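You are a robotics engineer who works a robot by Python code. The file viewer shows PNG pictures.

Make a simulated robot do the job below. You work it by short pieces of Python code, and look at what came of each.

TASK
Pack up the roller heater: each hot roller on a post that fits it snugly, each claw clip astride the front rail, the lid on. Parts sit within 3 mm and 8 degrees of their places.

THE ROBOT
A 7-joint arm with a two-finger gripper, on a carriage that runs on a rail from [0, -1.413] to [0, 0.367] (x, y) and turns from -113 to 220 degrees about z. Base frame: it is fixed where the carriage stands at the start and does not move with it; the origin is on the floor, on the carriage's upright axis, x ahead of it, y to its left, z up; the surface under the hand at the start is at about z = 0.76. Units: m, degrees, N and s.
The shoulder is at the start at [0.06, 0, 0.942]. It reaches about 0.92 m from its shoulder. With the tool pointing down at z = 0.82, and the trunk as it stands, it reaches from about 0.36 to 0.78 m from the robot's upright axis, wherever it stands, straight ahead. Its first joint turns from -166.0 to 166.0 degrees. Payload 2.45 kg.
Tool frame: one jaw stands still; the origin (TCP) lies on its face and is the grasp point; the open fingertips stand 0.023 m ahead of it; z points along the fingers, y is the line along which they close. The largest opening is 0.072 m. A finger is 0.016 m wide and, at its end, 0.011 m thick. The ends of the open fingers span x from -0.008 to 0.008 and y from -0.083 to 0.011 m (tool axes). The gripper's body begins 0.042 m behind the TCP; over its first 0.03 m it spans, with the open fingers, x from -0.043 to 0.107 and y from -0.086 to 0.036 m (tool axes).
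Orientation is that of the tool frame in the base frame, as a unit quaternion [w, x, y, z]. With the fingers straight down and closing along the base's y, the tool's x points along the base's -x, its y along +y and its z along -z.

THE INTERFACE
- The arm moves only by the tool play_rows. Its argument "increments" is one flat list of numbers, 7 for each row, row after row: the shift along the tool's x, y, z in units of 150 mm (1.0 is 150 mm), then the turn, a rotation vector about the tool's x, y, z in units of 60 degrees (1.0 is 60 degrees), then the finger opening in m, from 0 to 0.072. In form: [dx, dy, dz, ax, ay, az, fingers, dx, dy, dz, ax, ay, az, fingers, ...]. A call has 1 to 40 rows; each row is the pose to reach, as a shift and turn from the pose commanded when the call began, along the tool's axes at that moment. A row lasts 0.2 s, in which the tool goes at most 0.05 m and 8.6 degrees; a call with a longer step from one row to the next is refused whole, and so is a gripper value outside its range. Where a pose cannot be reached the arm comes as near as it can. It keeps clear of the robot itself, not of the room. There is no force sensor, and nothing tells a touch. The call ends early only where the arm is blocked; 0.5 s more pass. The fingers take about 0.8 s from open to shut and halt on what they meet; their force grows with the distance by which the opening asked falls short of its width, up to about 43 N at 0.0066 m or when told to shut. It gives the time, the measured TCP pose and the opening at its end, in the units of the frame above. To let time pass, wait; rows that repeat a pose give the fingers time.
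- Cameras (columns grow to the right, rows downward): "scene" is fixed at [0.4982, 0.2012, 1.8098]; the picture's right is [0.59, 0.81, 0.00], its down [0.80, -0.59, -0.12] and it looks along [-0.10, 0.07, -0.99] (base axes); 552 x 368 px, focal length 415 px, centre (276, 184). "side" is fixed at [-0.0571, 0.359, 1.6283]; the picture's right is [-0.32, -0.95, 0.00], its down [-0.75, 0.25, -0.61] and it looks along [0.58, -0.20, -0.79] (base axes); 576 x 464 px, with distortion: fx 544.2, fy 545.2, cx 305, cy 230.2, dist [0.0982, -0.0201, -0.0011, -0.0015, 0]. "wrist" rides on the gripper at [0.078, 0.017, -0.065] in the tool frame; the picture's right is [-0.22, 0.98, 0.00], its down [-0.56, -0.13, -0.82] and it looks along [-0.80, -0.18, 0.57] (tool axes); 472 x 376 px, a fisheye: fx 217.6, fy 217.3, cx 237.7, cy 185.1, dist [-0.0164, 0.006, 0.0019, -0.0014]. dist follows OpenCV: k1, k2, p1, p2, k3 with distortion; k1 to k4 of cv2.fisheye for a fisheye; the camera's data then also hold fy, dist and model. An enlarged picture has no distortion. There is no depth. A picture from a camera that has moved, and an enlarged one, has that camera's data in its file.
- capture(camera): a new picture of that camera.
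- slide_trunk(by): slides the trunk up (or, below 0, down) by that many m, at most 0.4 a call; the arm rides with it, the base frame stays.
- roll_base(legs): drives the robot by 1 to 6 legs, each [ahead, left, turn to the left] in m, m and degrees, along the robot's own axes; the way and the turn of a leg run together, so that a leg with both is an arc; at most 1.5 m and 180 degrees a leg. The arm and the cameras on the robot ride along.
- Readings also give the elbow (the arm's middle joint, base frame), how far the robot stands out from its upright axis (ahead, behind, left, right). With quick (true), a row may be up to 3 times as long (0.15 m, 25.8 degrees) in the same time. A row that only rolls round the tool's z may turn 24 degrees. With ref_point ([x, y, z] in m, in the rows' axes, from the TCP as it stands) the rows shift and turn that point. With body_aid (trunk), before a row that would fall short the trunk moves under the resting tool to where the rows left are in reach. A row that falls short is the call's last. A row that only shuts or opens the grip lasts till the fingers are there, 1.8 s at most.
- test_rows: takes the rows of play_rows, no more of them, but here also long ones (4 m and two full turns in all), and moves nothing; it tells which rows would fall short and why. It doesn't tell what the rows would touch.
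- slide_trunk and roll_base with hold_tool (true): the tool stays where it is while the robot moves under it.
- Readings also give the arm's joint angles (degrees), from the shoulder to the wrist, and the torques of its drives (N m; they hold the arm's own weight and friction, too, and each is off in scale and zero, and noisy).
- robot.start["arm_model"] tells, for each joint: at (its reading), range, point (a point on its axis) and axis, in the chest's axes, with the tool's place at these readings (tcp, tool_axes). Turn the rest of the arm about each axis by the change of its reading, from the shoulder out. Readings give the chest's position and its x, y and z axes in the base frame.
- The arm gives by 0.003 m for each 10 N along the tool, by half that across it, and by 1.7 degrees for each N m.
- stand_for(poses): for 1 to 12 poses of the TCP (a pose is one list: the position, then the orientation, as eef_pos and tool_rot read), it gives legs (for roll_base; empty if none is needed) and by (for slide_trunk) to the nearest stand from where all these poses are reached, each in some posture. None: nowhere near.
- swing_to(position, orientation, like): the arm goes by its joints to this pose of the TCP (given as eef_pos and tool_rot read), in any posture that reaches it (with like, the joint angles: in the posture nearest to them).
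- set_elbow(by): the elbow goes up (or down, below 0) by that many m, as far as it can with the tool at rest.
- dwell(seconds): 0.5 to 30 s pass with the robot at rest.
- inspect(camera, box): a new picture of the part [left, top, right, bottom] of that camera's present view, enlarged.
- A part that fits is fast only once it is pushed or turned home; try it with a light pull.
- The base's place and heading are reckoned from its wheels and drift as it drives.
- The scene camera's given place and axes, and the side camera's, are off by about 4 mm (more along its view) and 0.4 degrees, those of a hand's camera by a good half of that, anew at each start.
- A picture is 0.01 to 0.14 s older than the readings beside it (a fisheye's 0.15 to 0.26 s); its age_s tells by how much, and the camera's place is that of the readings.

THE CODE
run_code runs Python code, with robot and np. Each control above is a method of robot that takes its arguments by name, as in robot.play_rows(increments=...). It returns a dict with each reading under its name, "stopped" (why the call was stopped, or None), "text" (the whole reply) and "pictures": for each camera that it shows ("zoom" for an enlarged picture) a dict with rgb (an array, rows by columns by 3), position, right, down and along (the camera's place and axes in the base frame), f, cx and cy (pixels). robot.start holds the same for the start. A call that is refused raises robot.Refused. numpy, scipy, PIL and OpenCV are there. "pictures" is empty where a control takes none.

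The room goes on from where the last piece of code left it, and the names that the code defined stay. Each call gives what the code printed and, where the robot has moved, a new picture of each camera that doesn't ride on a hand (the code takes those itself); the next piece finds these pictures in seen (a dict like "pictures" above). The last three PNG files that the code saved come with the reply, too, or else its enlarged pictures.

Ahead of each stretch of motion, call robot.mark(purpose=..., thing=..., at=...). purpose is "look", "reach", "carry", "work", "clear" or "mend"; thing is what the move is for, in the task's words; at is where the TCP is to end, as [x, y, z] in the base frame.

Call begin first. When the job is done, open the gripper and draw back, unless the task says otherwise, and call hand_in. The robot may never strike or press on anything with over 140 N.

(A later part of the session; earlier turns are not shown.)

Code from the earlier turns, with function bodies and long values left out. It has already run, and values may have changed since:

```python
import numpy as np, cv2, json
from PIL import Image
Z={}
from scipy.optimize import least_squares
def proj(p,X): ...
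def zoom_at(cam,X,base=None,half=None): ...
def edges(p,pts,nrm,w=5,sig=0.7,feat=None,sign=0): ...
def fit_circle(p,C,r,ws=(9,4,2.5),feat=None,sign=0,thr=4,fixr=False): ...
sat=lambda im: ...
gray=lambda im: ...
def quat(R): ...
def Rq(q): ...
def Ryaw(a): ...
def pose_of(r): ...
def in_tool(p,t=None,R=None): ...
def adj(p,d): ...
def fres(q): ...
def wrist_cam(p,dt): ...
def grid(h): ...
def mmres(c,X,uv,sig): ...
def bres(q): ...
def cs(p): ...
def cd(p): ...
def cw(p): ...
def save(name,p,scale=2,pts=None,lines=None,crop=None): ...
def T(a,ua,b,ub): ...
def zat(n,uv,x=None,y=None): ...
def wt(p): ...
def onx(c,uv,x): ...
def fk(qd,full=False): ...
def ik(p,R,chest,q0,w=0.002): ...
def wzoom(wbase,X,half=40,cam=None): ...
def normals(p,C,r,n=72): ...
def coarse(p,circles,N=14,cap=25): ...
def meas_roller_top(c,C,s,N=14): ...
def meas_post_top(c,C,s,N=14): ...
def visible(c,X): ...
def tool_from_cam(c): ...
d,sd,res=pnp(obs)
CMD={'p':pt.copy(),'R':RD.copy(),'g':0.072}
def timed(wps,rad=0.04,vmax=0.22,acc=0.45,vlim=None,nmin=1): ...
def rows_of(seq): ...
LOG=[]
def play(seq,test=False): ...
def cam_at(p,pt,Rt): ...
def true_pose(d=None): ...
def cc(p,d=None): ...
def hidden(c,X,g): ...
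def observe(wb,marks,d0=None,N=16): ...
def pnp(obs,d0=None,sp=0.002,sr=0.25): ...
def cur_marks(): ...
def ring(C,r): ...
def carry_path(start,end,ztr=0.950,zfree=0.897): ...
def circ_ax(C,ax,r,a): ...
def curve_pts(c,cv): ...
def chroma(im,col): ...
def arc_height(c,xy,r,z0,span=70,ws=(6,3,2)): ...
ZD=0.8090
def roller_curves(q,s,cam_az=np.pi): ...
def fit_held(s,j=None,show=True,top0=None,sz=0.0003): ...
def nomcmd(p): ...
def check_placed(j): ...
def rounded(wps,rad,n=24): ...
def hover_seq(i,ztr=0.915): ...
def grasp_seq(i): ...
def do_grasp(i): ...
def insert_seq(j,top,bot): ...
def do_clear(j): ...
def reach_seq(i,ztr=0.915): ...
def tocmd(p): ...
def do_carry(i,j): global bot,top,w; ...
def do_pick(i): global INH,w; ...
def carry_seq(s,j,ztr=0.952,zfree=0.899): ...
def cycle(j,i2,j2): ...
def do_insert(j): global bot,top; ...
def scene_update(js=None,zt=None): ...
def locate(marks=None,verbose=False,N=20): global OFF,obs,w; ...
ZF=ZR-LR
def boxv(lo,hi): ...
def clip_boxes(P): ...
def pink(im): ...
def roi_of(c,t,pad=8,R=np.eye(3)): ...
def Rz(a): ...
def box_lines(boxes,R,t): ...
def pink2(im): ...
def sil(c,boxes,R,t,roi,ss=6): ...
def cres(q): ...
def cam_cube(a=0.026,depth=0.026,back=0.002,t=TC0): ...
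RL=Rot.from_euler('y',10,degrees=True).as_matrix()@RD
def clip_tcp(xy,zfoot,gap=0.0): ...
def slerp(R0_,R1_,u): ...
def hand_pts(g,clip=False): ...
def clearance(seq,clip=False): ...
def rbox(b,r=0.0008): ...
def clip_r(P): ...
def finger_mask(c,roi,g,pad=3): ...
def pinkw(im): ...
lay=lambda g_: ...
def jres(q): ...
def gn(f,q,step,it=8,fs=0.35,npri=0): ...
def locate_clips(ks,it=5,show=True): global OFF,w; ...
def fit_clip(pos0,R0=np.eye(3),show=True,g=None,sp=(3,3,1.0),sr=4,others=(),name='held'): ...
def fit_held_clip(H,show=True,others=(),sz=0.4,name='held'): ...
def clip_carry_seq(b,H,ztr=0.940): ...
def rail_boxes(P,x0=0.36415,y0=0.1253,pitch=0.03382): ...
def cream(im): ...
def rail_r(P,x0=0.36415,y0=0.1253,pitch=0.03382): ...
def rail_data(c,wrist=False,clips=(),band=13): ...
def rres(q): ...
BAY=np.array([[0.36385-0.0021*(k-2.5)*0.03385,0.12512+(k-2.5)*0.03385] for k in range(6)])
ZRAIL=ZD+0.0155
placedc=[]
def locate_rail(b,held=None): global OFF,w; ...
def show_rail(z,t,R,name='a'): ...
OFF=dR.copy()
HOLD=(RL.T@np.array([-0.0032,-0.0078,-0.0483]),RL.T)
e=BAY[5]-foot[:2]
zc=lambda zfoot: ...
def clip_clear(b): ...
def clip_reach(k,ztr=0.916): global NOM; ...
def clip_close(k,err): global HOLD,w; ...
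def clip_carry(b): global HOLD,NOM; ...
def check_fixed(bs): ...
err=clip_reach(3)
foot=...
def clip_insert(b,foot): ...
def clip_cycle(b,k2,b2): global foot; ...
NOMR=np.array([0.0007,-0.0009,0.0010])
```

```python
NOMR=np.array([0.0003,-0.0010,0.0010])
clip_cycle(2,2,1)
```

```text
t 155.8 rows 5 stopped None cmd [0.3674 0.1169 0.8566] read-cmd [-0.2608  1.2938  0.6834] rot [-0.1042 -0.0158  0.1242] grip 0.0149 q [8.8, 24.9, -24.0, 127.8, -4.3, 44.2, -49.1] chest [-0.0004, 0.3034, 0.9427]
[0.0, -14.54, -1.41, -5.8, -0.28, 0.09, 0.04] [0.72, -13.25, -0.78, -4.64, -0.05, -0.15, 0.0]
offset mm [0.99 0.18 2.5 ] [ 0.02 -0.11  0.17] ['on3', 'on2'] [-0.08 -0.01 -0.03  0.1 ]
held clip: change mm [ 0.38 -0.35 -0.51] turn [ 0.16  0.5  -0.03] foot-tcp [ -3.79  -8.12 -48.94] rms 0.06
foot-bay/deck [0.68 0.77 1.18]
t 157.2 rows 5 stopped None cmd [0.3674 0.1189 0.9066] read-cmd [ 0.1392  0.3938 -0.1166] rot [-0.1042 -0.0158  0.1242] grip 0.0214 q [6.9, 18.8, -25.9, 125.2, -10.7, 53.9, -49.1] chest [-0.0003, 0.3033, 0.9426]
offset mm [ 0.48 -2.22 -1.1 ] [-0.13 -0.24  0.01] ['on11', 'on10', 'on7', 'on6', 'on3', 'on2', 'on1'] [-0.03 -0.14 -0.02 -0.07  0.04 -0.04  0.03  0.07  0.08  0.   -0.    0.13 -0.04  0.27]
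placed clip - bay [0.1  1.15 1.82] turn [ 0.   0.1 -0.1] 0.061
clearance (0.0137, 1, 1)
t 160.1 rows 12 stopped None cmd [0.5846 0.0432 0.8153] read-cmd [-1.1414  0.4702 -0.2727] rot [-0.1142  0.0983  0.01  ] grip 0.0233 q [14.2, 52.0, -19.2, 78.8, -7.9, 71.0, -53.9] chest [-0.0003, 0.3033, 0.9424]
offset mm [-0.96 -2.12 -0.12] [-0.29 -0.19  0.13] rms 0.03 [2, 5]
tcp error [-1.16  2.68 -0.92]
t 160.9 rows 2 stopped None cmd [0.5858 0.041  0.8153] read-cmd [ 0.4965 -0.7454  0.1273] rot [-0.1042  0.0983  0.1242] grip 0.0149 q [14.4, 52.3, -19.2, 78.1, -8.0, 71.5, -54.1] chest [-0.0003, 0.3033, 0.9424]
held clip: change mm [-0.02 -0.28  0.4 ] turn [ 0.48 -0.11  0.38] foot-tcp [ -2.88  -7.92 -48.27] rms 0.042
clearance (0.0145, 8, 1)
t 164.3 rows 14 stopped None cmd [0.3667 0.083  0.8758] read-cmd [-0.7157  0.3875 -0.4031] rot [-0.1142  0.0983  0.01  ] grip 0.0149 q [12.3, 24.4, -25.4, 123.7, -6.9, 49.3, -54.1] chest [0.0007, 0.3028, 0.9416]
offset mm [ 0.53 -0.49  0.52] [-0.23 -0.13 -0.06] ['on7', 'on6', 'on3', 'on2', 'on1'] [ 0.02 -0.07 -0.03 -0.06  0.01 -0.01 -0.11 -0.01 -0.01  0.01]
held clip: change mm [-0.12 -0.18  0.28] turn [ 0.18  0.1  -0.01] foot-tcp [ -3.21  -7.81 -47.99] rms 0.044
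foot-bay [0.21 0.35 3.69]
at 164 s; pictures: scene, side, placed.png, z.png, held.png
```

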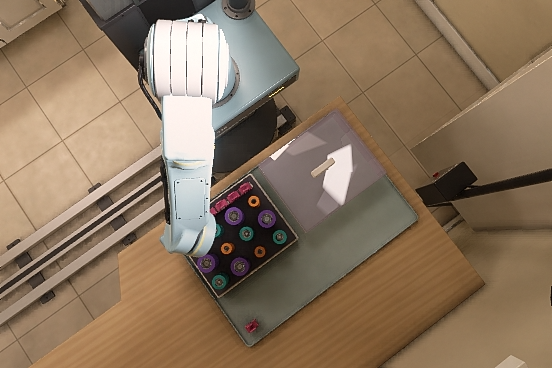

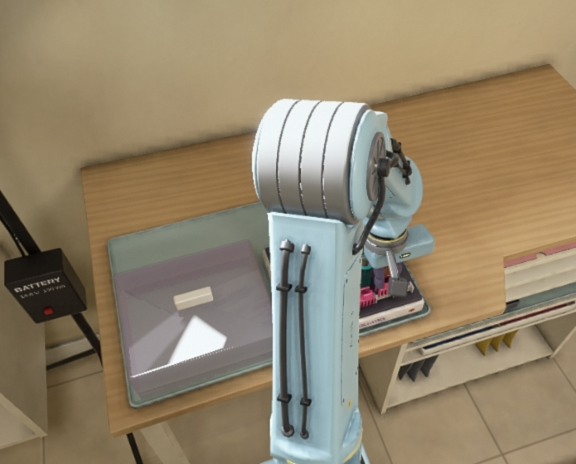

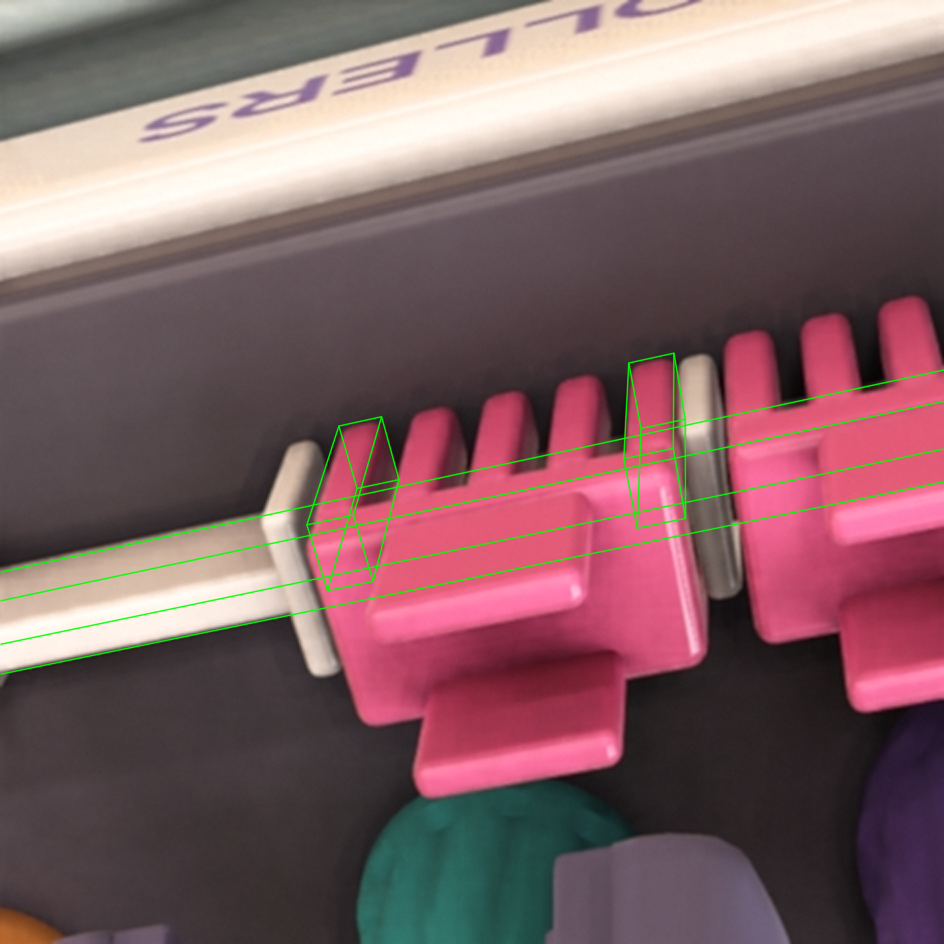

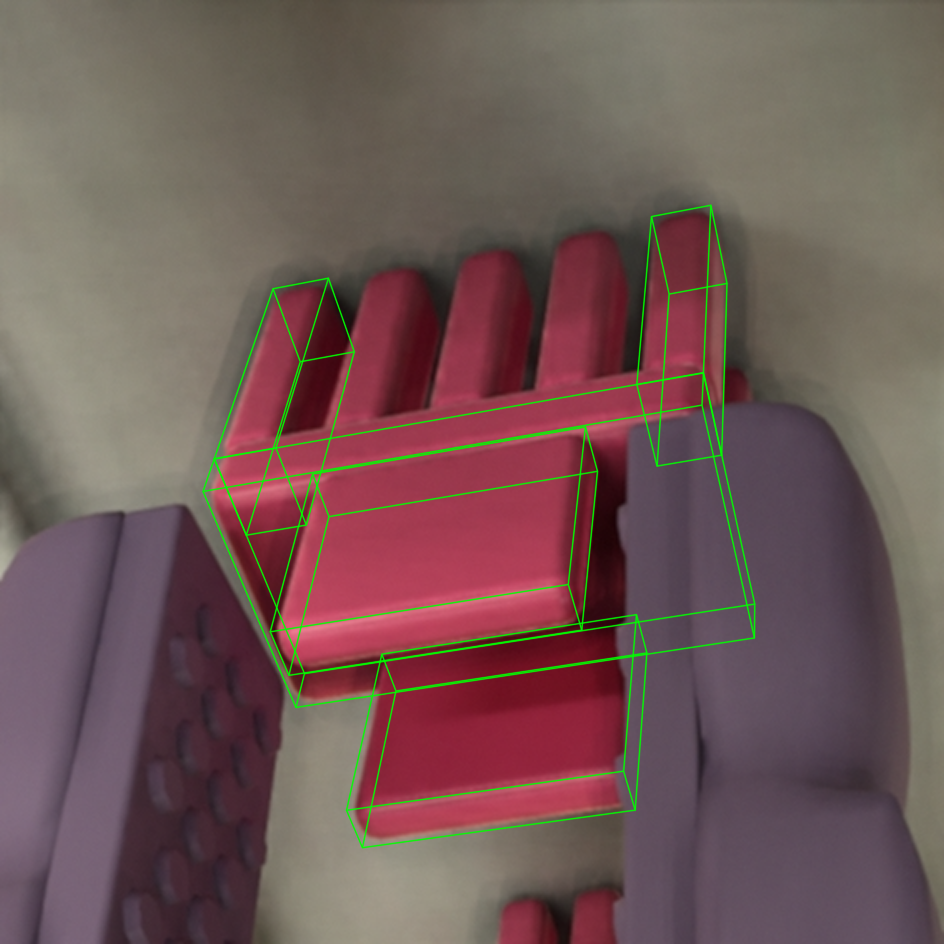

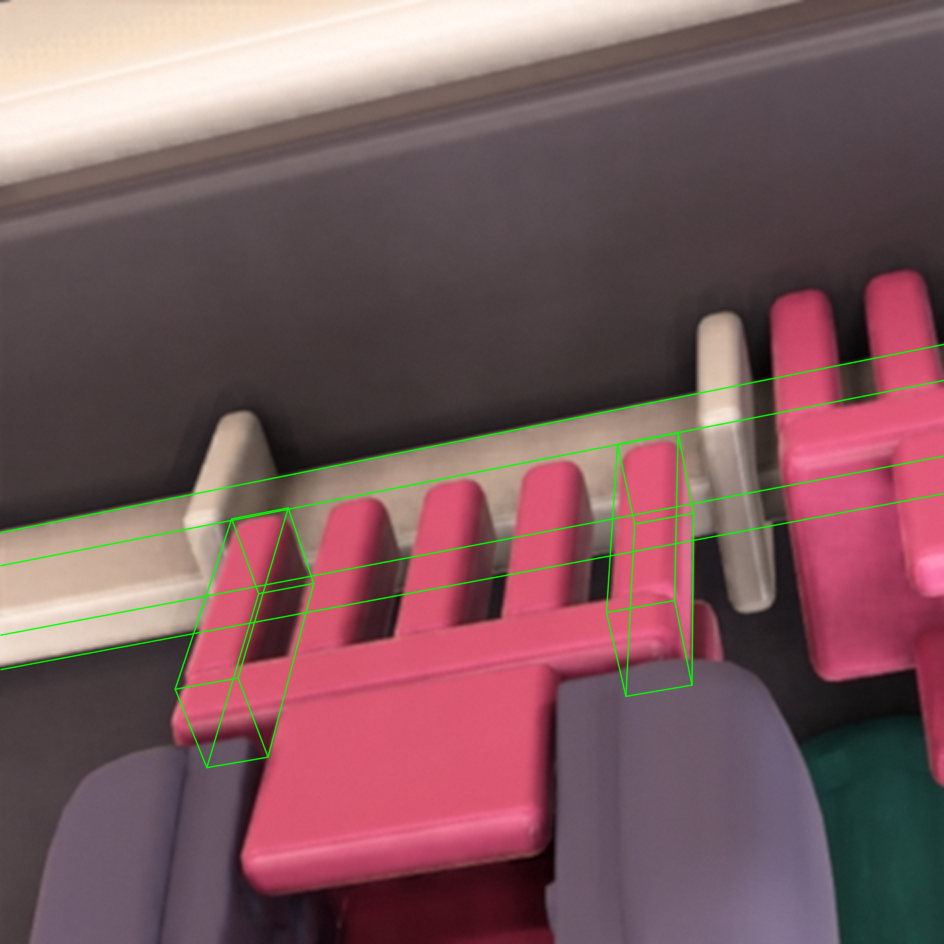

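```python
NOMR=np.array([0.0005,-0.0008,0.0009])
clip_cycle(1,5,0)
```

```text
t 165.5 rows 5 stopped None cmd [0.3664 0.0827 0.8565] read-cmd [ 0.1253  0.7766 -0.5606] rot [-0.2283  0.0983  0.02  ] grip 0.0149 q [13.2, 26.6, -24.5, 124.5, -4.8, 45.8, -53.9] chest [0.0006, 0.3028, 0.9417]
[-0.32, -15.95, -2.11, -5.54, -0.32, 0.02, 0.03] [-0.23, -14.62, -1.13, -4.66, 0.04, 0.03, -0.06]
offset mm [ 0.83 -1.04  3.52] [ 0.07 -0.24  0.14] ['on2'] [0.06 0.2 ]
held clip: change mm [ 0.19 -0.25 -0.08] turn [0.37 0.37 0.15] foot-tcp [ -3.1   -7.68 -48.26] rms 0.056
foot-bay/deck [ 0.14 -0.35  2.72]
t 166.9 rows 5 stopped None cmd [0.3664 0.0847 0.9065] read-cmd [-0.1747  0.0766 -1.8606] rot [ 0.     -0.2442  0.    ] grip 0.0211 q [11.5, 20.6, -26.0, 122.2, -10.5, 54.9, -54.3] chest [0.0007, 0.3029, 0.9416]
offset mm [ 0.25 -1.17 -1.47] [-0.05 -0.35 -0.14] ['on11', 'on10', 'on7', 'on6', 'on4', 'on3', 'on2'] [ 0.03  0.01 -0.02 -0.03  0.03  0.    0.01 -0.    0.02  0.06 -0.04  0.04 -0.07  0.02]
placed clip - bay [-0.2   0.29  2.07] turn [0.1 0.4 0.1] 0.065
clearance (0.0133, 1, 1)
t 169.8 rows 13 stopped None cmd [0.6394 0.0433 0.8153] read-cmd [-0.0447 -1.0498 -0.5727] rot [ 0.     -0.2442  0.    ] grip 0.0233 q [14.5, 59.1, -18.8, 62.5, -11.0, 82.1, -54.6] chest [0.0007, 0.3028, 0.9415]
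offset mm [-0.17 -2.61  1.51] [-0.21 -0.2  -0.19] rms 0.05 [5]
tcp error [-0.37  2.19  0.71]
t 170.7 rows 2 stopped None cmd [0.6394 0.0417 0.8153] read-cmd [-1.4447 -1.5648 -0.7727] rot [ 0.     -0.2442  0.    ] grip 0.0151 q [14.6, 59.2, -18.8, 62.3, -11.0, 82.2, -54.8] chest [0.0007, 0.3028, 0.9415]
held clip: change mm [ 0.11 -0.44  0.51] turn [0.11 0.4  0.06] foot-tcp [ -2.7   -8.23 -48.17] rms 0.048
clearance (0.0147, 9, 0)
t 174.2 rows 15 stopped None cmd [0.3664 0.0494 0.8758] read-cmd [-0.4639  0.6367 -0.2898] rot [ 0.     -0.2442  0.    ] grip 0.0151 q [17.8, 26.0, -24.1, 120.2, -7.6, 50.6, -58.2] chest [0.0007, 0.3028, 0.9417]
offset mm [-0.23 -0.64  1.68] [-0.04 -0.29 -0.12] ['on6', 'on5', 'on2', 'on1'] [ 0.02  0.01  0.03  0.01 -0.02 -0.05 -0.11  0.04]
held clip: change mm [0.12 0.08 0.41] turn [ 0.1   0.53 -0.06] foot-tcp [ -2.94  -7.94 -47.78] rms 0.045
foot-bay [-0.67  0.21  4.98]
at 174 s; pictures: scene, side, placed.png, z.png, held.png
```

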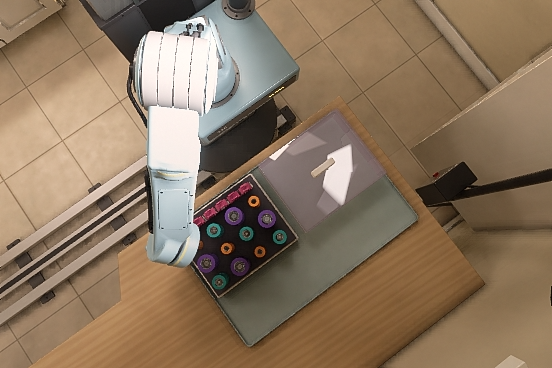

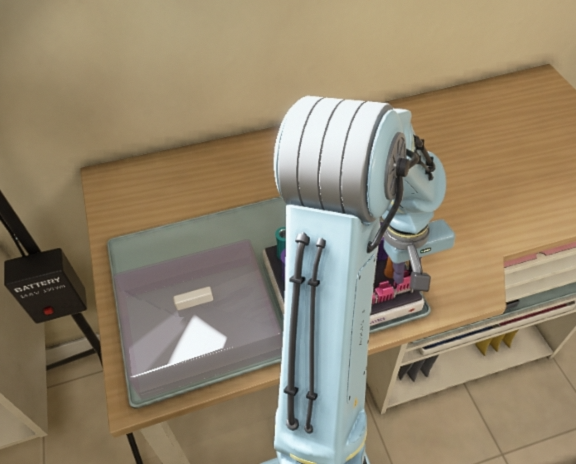

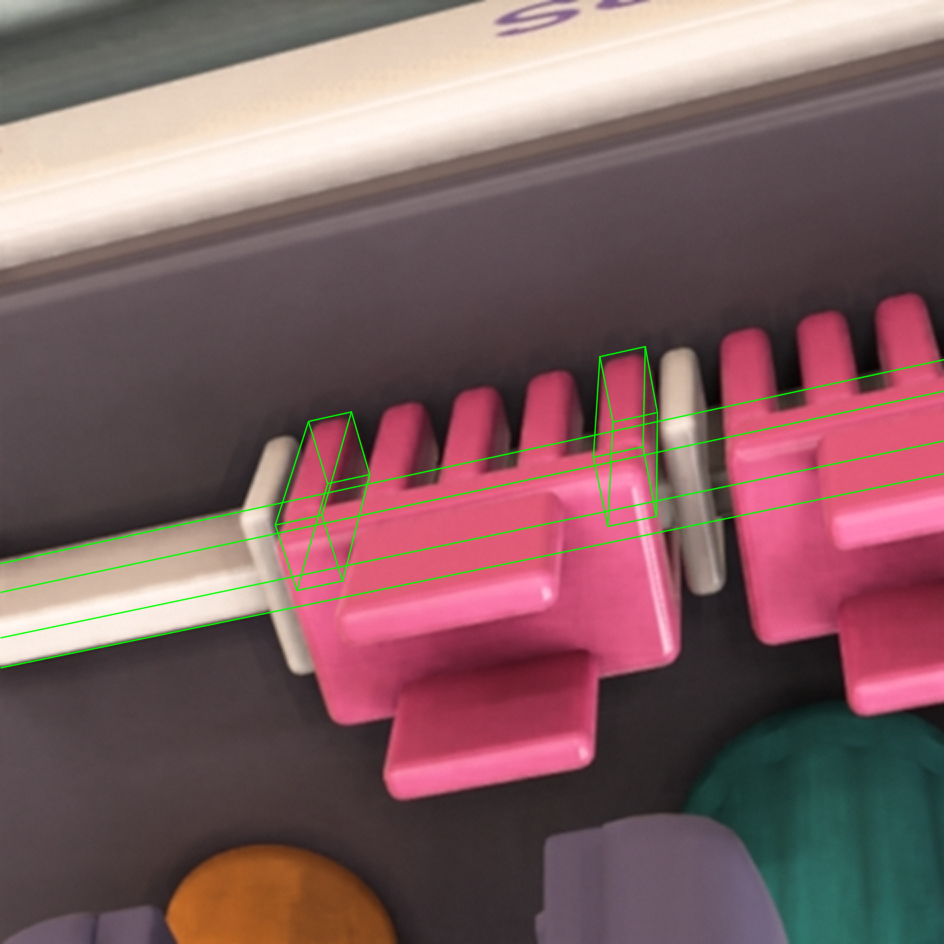

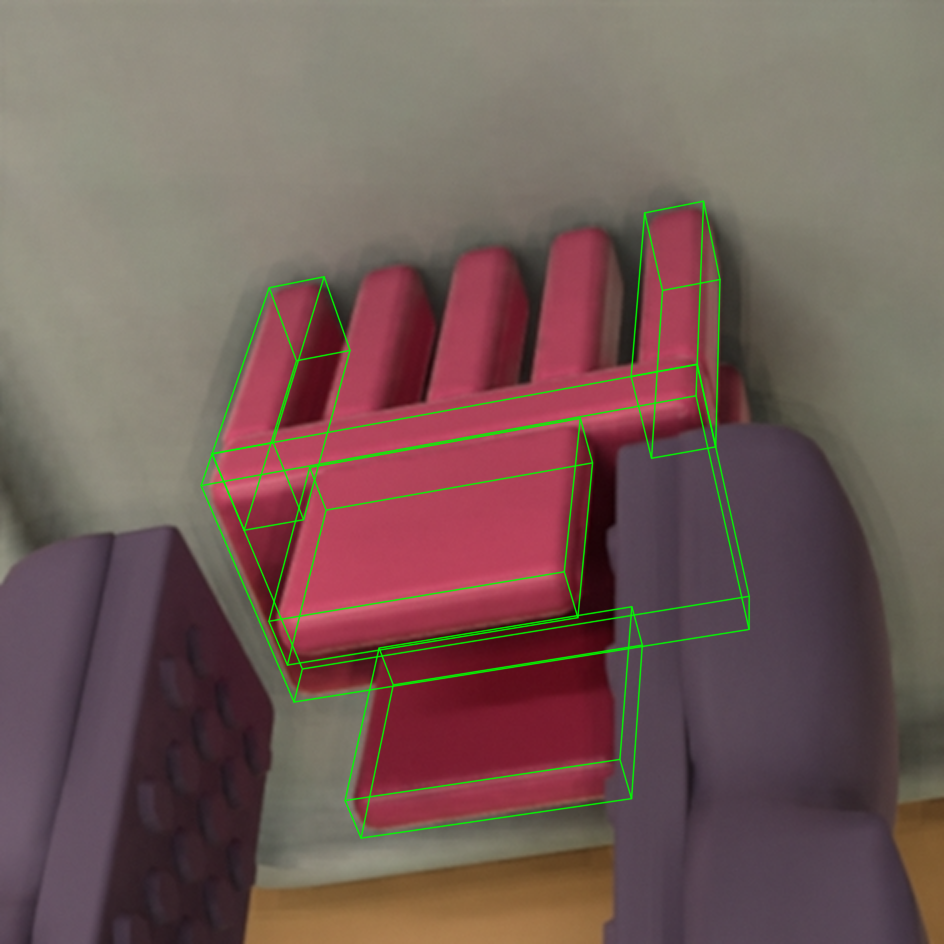

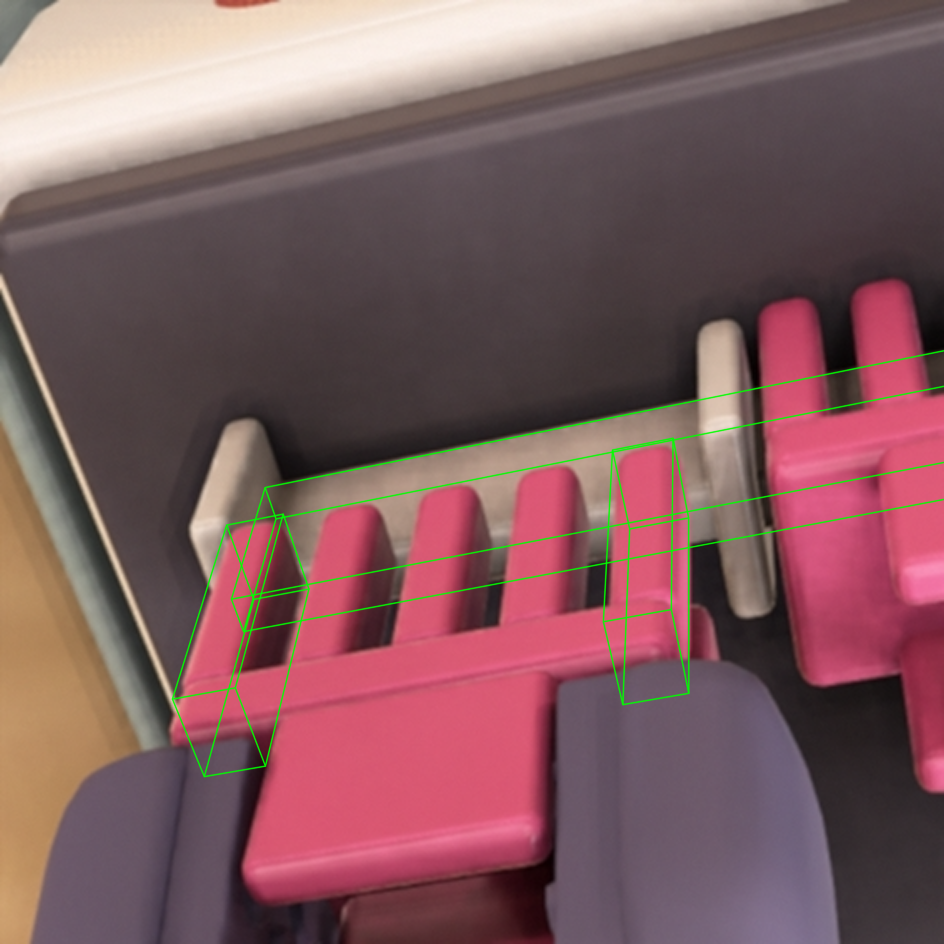

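```python
clip_cycle(0,None,None)
LC={'fl':(0.338,0.501),'fr':(0.338,0.267),'bl':(0.535,0.501),'br':(0.535,0.267)}
tl=[];tl2=[]
for n,(x,y) in LC.items():
    for cam,f,T_ in(('scene',cs,tl),('side',cd,tl2)):
        Z[cam[0]+cam[1]+'_'+n]=zoom_at(cam,[x,y,0.81]); T_.append(cv2.resize(Z[cam[0]+cam[1]+'_'+n]['rgb'],None,fx=1.4,fy=1.4,interpolation=cv2.INTER_CUBIC))
Image.fromarray(np.vstack([np.hstack(tl[:2]),np.hstack(tl[2:])])).save('a.png'); Image.fromarray(np.vstack([np.hstack(tl2[:2]),np.hstack(tl2[2:])])).save('b.png')
```

```text
t 175.3 rows 5 stopped None cmd [0.3665 0.0491 0.8563] read-cmd [ 0.0835 -0.2311 -0.2824] rot [ 0.     -0.2442  0.    ] grip 0.0151 q [17.4, 28.6, -24.9, 121.1, -4.2, 47.0, -59.2] chest [-0.0001, 0.3022, 0.9437]
[0.13, -15.98, -1.26, -5.89, -0.14, -0.07, 0.03] [-0.14, -15.39, -1.55, -4.74, -0.16, -0.1, 0.0]
offset mm [-0.46 -1.14  3.58] [-0.02 -0.21 -0.15] ['on2', 'on1'] [-0.01 -0.02 -0.06  0.1 ]
held clip: change mm [ 0.38 -0.1   0.11] turn [ 0.19  0.92 -0.1 ] foot-tcp [ -3.08  -7.99 -47.88] rms 0.055
foot-bay/deck [-1.05 -0.48  2.98]
t 176.8 rows 5 stopped None cmd [0.3665 0.0511 0.9063] read-cmd [ 1.2835  1.5689 -0.7824] rot [-0.1142 -0.2442  0.01  ] grip 0.0212 q [15.3, 23.1, -26.6, 118.8, -9.9, 55.9, -59.1] chest [0.0001, 0.3021, 0.9436]
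offset mm [ 0.19  0.16 -0.29] [-0.09 -0.35 -0.12] ['on11', 'on10', 'on9', 'on7', 'on6', 'on5', 'on2', 'on1'] [ 0.01 -0.04 -0.01  0.06  0.02  0.09  0.02 -0.07 -0.04 -0.01  0.02  0.01 -0.08 -0.   -0.04  0.08]
placed clip - bay [-1.19  0.66  2.52] turn [0.2 0.4 0.2] 0.072
at 177 s; pictures: scene, side, placed.png, a.png, b.png
```

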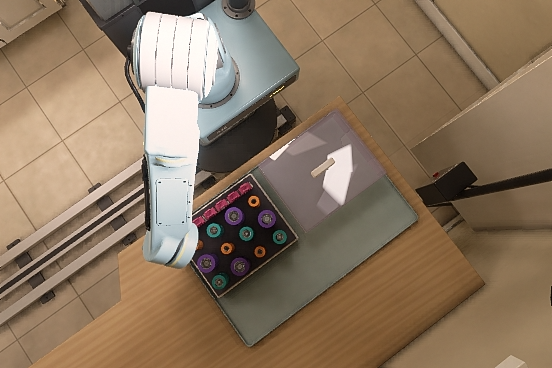

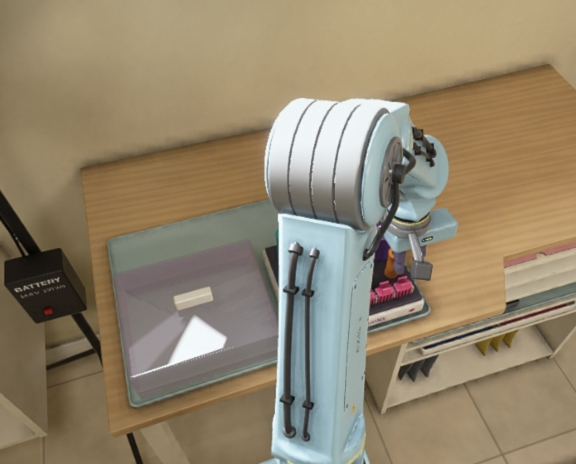

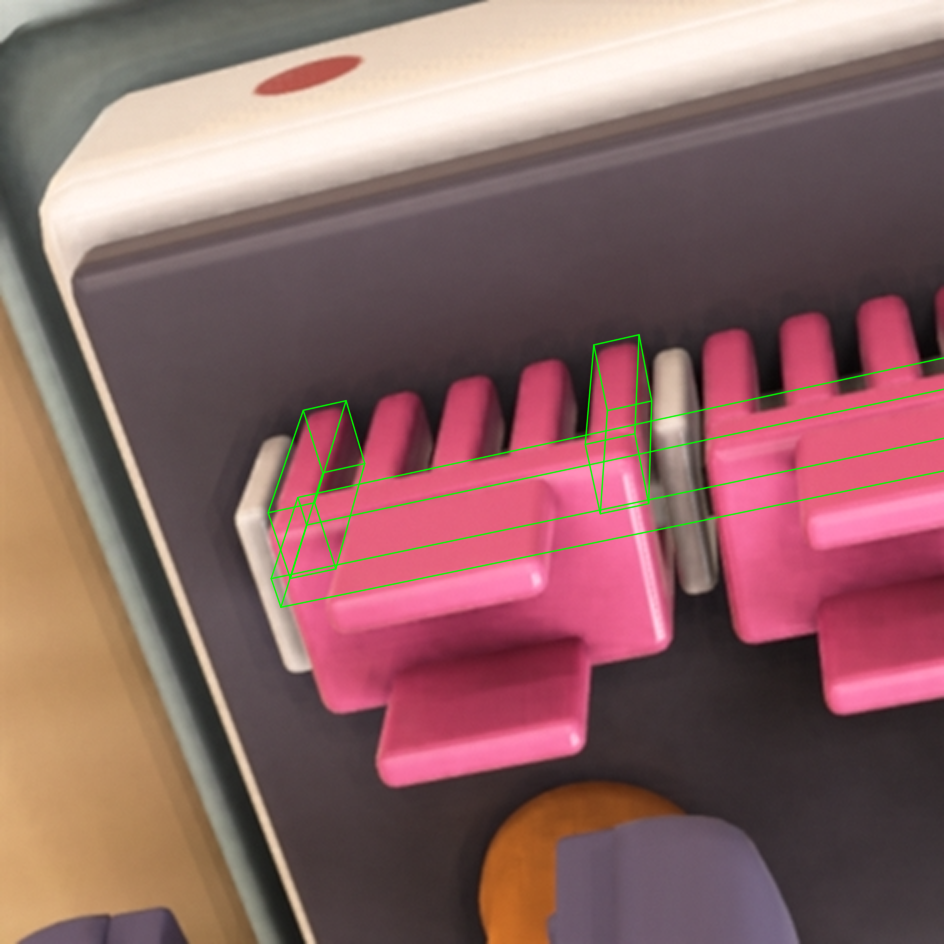

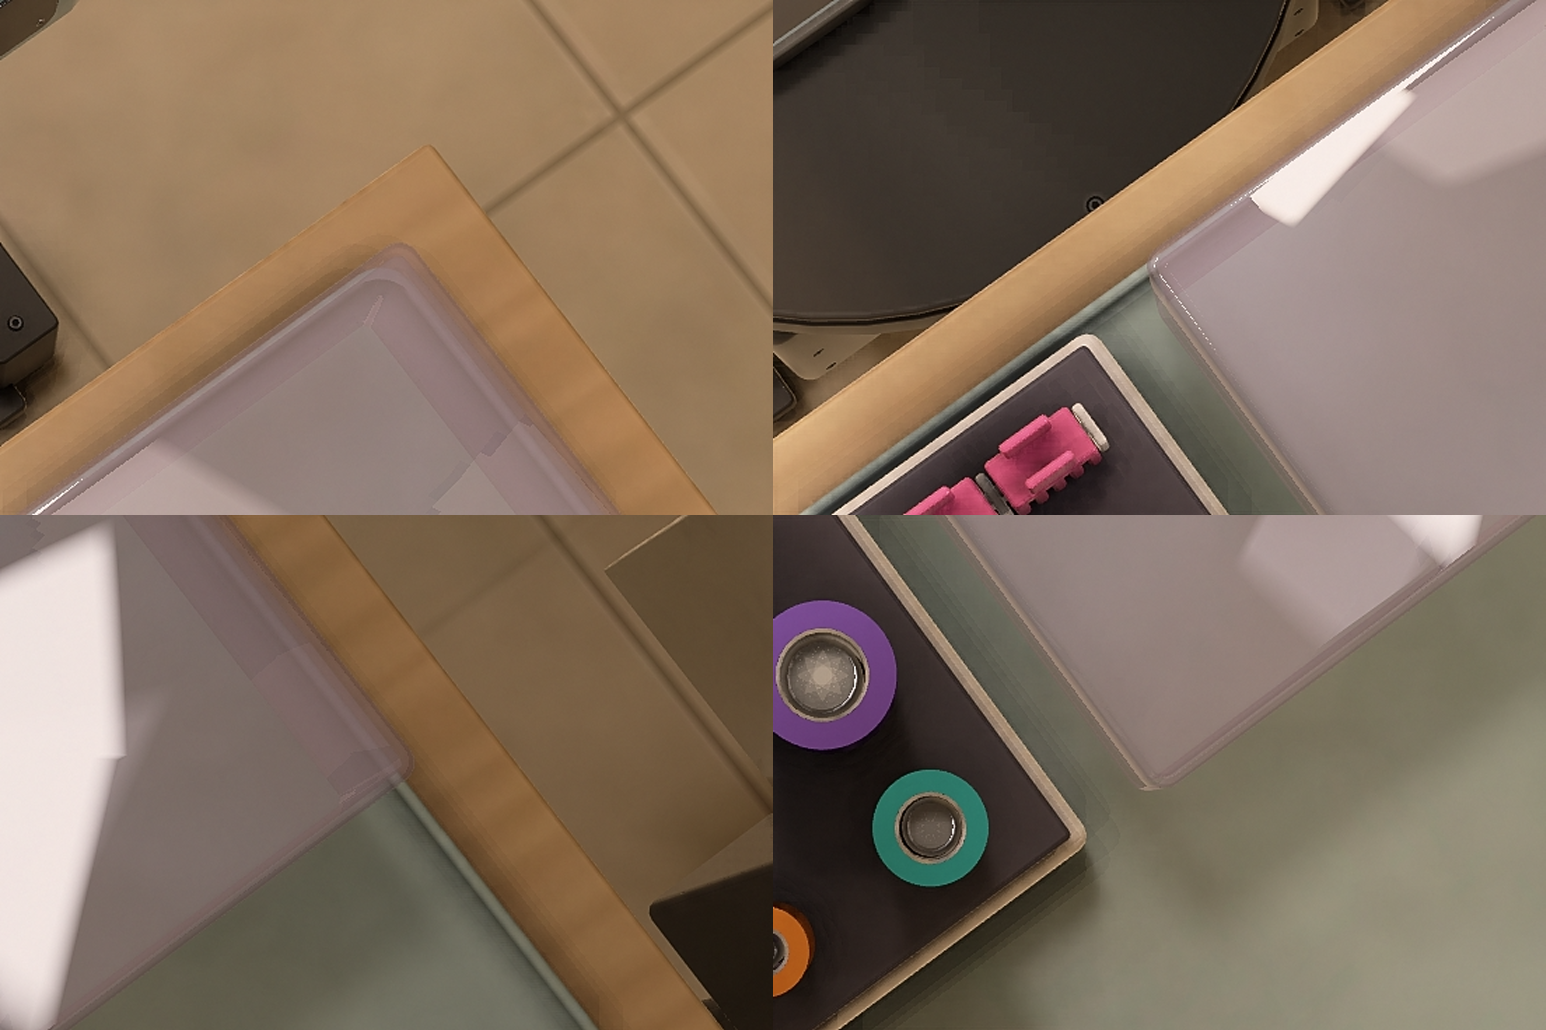

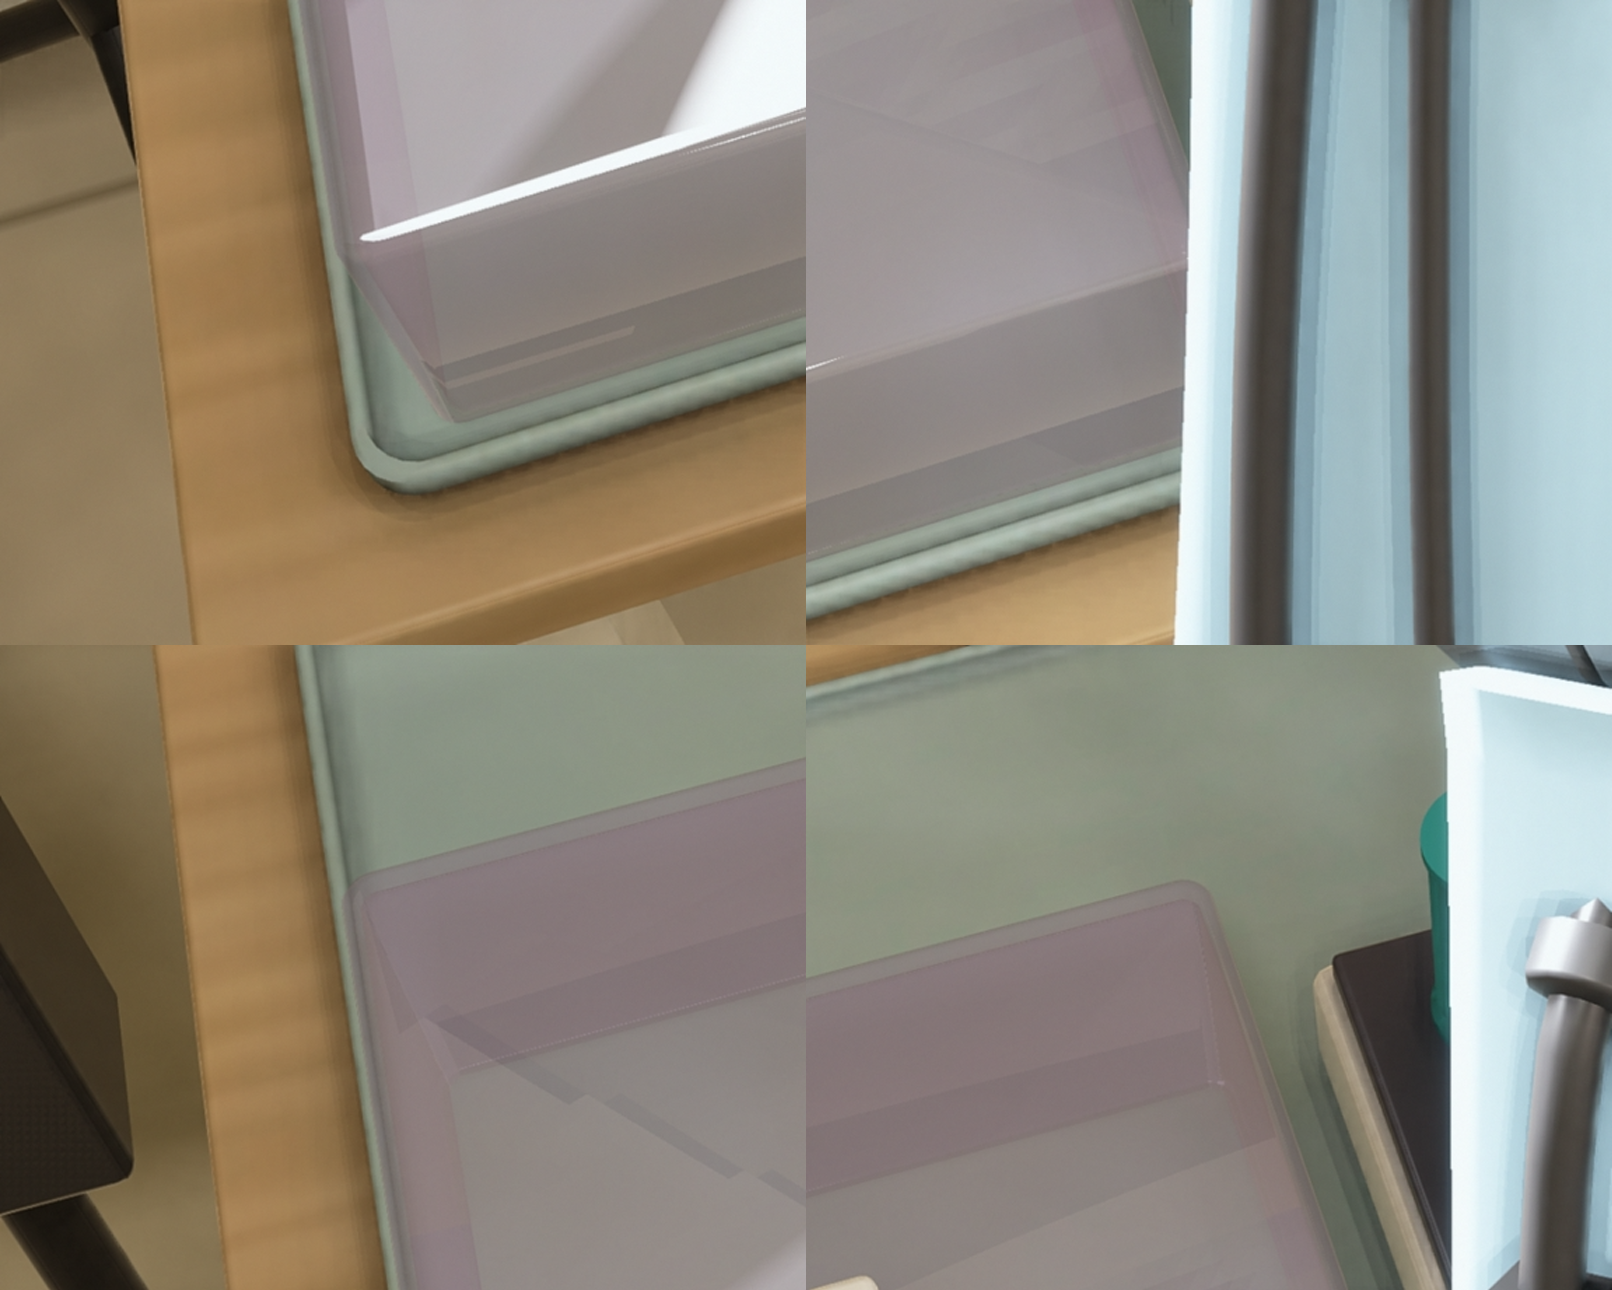

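```python
def hull_pts(c,V,n=400):
    uv=proj(c,V); h=cv2.convexHull(uv.astype(np.float32),returnPoints=False)[:,0]; out=[]
    for a,b in zip(h,np.roll(h,-1)):
        L=np.linalg.norm(uv[b]-uv[a])
        if L<12: continue
        t=(uv[b]-uv[a])/L; nn=np.array([t[1],-t[0]]); nn*=np.sign(nn@((uv[a]+uv[b])/2-uv.mean(0)))
        for s_ in np.arange(4,L-4,4)/L: out.append((a,b,s_,nn))
    return out
def fit_hull(cams,model,q0,prior,ws=(8,4,2.5),keep=None,thr=2.0):
    q=np.array(q0,float)
    for wd in ws:
        V=model(q); D=[]
        for ci,c in enumerate(cams):
            hp=hull_pts(c,V); a=np.array([h[0] for h in hp]); b=np.array([h[1] for h in hp]); s_=np.array([h[2] for h in hp])[:,None]; nn=np.array([h[3] for h in hp])
            uv=proj(c,V); pts=uv[a]*(1-s_)+uv[b]*s_; H,Wd=c['rgb'].shape[:2]
            m=(pts[:,0]>6)&(pts[:,0]<Wd-6)&(pts[:,1]>6)&(pts[:,1]<H-6)
            if keep: m&=keep(ci,V[a]*(1-s_)+V[b]*s_,pts)
            if not m.any(): continue
            e,g=edges(c,pts[m],nn[m],wd,sig=1.0); k=g>thr
            D.append((c,a[m][k],b[m][k],s_[m][k],nn[m][k],e[k]))
        def f(qq):
            V=model(qq); o=[]
            for c,a,b,s_,nn,e in D:
                uv=proj(c,V); o.append(((uv[a]*(1-s_)+uv[b]*s_-e)*nn).sum(1)/0.5)
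            return np.r_[np.concatenate(o),prior(qq)]
        so=least_squares(f,q,loss='cauchy',x_scale=1.0,diff_step=None); q=so.x
    return q,np.median(np.abs(so.fun))*0.5,D,np.sqrt(np.diag(np.linalg.inv(so.jac.T@so.jac)))
def boxmodel(x,y,yaw,W_,L_,z0,z1,r,flat_bottom=True):
    b=rbox(boxv([-W_/2,-L_/2,z0-(r if flat_bottom else 0)],[W_/2,L_/2,z1]),r); b[:,2]=np.maximum(b[:,2],z0)
    return (b@Rz(np.radians(yaw)).T+[x,y,0])*1e-3
def draw(name,cams,D,V,scale=1.5,cols=2):
    tl=[]
    for c in cams:
        im=cv2.resize(c['rgb'],None,fx=scale,fy=scale,interpolation=cv2.INTER_CUBIC)
        for d in D:
            if d[0] is c:
                for u in d[5]: cv2.circle(im,tuple(np.round(u*scale-.5).astype(int)),1,(255,255,0),-1)
        h=cv2.convexHull(np.round((proj(c,V)*scale-.5)*16).astype(np.int32)); cv2.polylines(im,[h],True,(0,255,0),1,cv2.LINE_AA,4)
        tl.append(cv2.copyMakeBorder(im,0,int(472*scale)-im.shape[0],0,int(576*scale)-im.shape[1],cv2.BORDER_CONSTANT))
    while len(tl)%cols: tl.append(tl[0]*0)
    Image.fromarray(np.vstack([np.hstack(tl[i:i+cols]) for i in range(0,len(tl),cols)])).save(name+'.png')
hc=[cs(zoom_at('scene',[0.436,0.384,0.86])),cd(zoom_at('side',[0.436,0.384,0.86]))]
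hm=lambda q: boxmodel(*q[:7],2.5,False)
qh,e,D,sd=fit_hull(hc,hm,[436.3,384,0.12,16,60,843,868],lambda q:[(q[2]-0.12)/1]); print('handle',qh,e,sd); draw('a',hc,D,hm(qh),1.3)
lc=[cs(Z['sc_'+n]) for n in LC]+[cd(Z['si_fl']),cd(Z['si_bl']),cd(Z['si_br']),cd(Z['d_lidc'])]
lm_=lambda q: boxmodel(*q[:5],ZF*1e3,q[5],3.5)
keep=lambda ci,X,pts: pts[:,0]<(430 if ci==6 else 1000)
ql,e,D,sd=fit_hull(lc,lm_,[436,384,0.12,197,237,844],lambda q:[(q[2]-0.12)/1],ws=(6,3,2),keep=keep); print('lid',ql,e,sd); draw('b',lc,D,lm_(ql),1.0,3)
```

```text
handle [436.2034 384.1374   0.1216  15.9739  59.742  845.2818 868.5848] 0.12701624305590517 [0.0245 0.0265 0.0556 0.0598 0.0528 0.0713 0.0742]
Traceback (most recent call last):
  File "code71", line 44, in <module>
    qh,e,D,sd=fit_hull(hc,hm,[436.3,384,0.12,16,60,843,868],lambda q:[(q[2]-0.12)/1]); print('handle',qh,e,sd); draw('a',hc,D,hm(qh),1.3)
                                                                                                                ~~~~^^^^^^^^^^^^^^^^^^^^^
  File "code71", line 39, in draw
    tl.append(cv2.copyMakeBorder(im,0,int(472*scale)-im.shape[0],0,int(576*scale)-im.shape[1],cv2.BORDER_CONSTANT))
              ~~~~~~~~~~~~~~~~~~^^^^^^^^^^^^^^^^^^^^^^^^^^^^^^^^^^^^^^^^^^^^^^^^^^^^^^^^^^^^^^^^^^^^^^^^^^^^^^^^^^
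cv2.error: OpenCV(4.12.0) /io/opencv/modules/core/src/copy.cpp:1160: error: (-215:Assertion failed) top >= 0 && bottom >= 0 && left >= 0 && right >= 0 && _src.dims() <= 2 in function 'copyMakeBorder'
at 177 s; pictures: 1339_zoom.png, 1340_zoom.png
```

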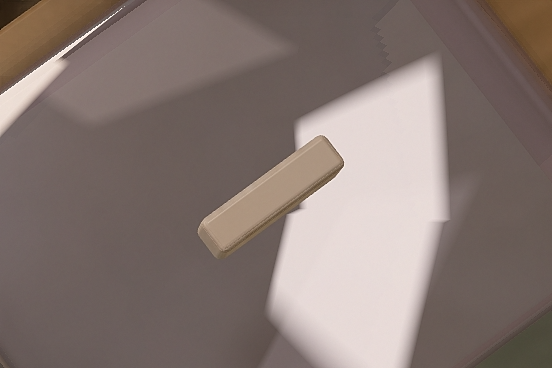

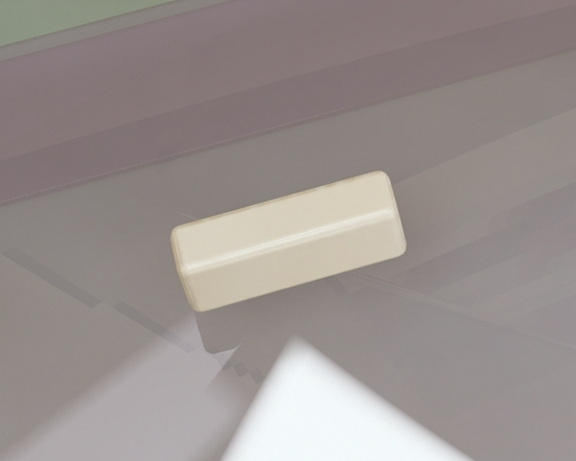

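```python
def draw(name,cams,D,V,scale=1.5,cols=2):
    tl=[]; Vs=V if isinstance(V,list) else [V]
    for c in cams:
        im=cv2.resize(c['rgb'],None,fx=scale,fy=scale,interpolation=cv2.INTER_CUBIC)
        for d in D:
            if d[0] is c:
                for u in d[5]: cv2.circle(im,tuple(int(v) for v in np.round(u*scale-.5)),1,(255,255,0),-1)
        for V_ in Vs:
            h=cv2.convexHull(np.round((proj(c,V_)*scale-.5)*16).astype(np.int32)); cv2.polylines(im,[h],True,(0,255,0),1,cv2.LINE_AA,4)
        t=np.zeros((int(472*scale)+2,int(576*scale)+2,3),np.uint8); t[:im.shape[0],:im.shape[1]]=im; tl.append(t)
    while len(tl)%cols: tl.append(tl[0]*0)
    Image.fromarray(np.vstack([np.hstack(tl[i:i+cols]) for i in range(0,len(tl),cols)])).save(name+'.png')
lc=[cs(Z['sc_'+n]) for n in LC]+[cd(Z['si_fl']),cd(Z['si_bl']),cd(Z['si_br']),cd(Z['d_lidc'])]
lm_=lambda q: boxmodel(*q[:5],ZF*1e3,q[5],3.5)
keep=lambda ci,X,pts: pts[:,0]<(430 if ci==6 else 1000)
ql,e,D,sd=fit_hull(lc,lm_,[436.2,384.1,0.12,197,237,845],lambda q:[(q[2]-0.12)/1],ws=(6,3,2),keep=keep); print('lid',ql,e,sd); draw('a',lc,D,lm_(ql),0.9,3)
# deck (dark plate) and base from the first pictures
dc=[cs(Z['s_railA']),cs(Z['s_railB']),cs(Z['s_clip6']),cs(Z['s_rolA']),cd(Z['d_railA']),cd(Z['d_lidc']),cd(Z['d_clip']),cd(Z['d_rolA'])]
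dm=lambda q: boxmodel(*q[:5],q[5],ZD*1e3,1.2)
qd_,e,D,sd=fit_hull(dc,dm,[436.4,125.3,0.12,189,229,802],lambda q:[(q[2]-0.12)/1],ws=(5,3,2),thr=4); print('deck',qd_,e,sd); draw('b',dc,D,dm(qd_),0.9,3)
bm=lambda q: boxmodel(*q[:5],ZF*1e3,q[5],3.5,False)
qb,e,D,sd=fit_hull(dc[:6],bm,[436.4,125.3,0.12,197,237,802],lambda q:[(q[2]-0.12)/1],ws=(5,3,2),thr=4,keep=lambda ci,X,pts:(X[:,0]<0.52)|(ci<4)); print('base',qb,e,sd); draw('c',dc[:6],D,bm(qb),0.9,3)
```

```text
lid [435.8259 383.9993   0.1155 197.7512 238.4361 846.9071] 0.23640541899689127 [0.0143 0.0107 0.0068 0.0307 0.0244 0.0398]
deck [436.7778 125.2788   0.1544 189.4737 229.7083 801.8684] 0.13779059263097637 [0.0132 0.0152 0.0077 0.0264 0.0292 0.0445]
base [437.4508 125.9133   0.1534 197.9188 236.8788 806.779 ] 0.15181558313443905 [0.0126 0.0334 0.0082 0.0293 0.0704 0.143 ]
at 177 s; pictures: a.png, b.png, c.png
```

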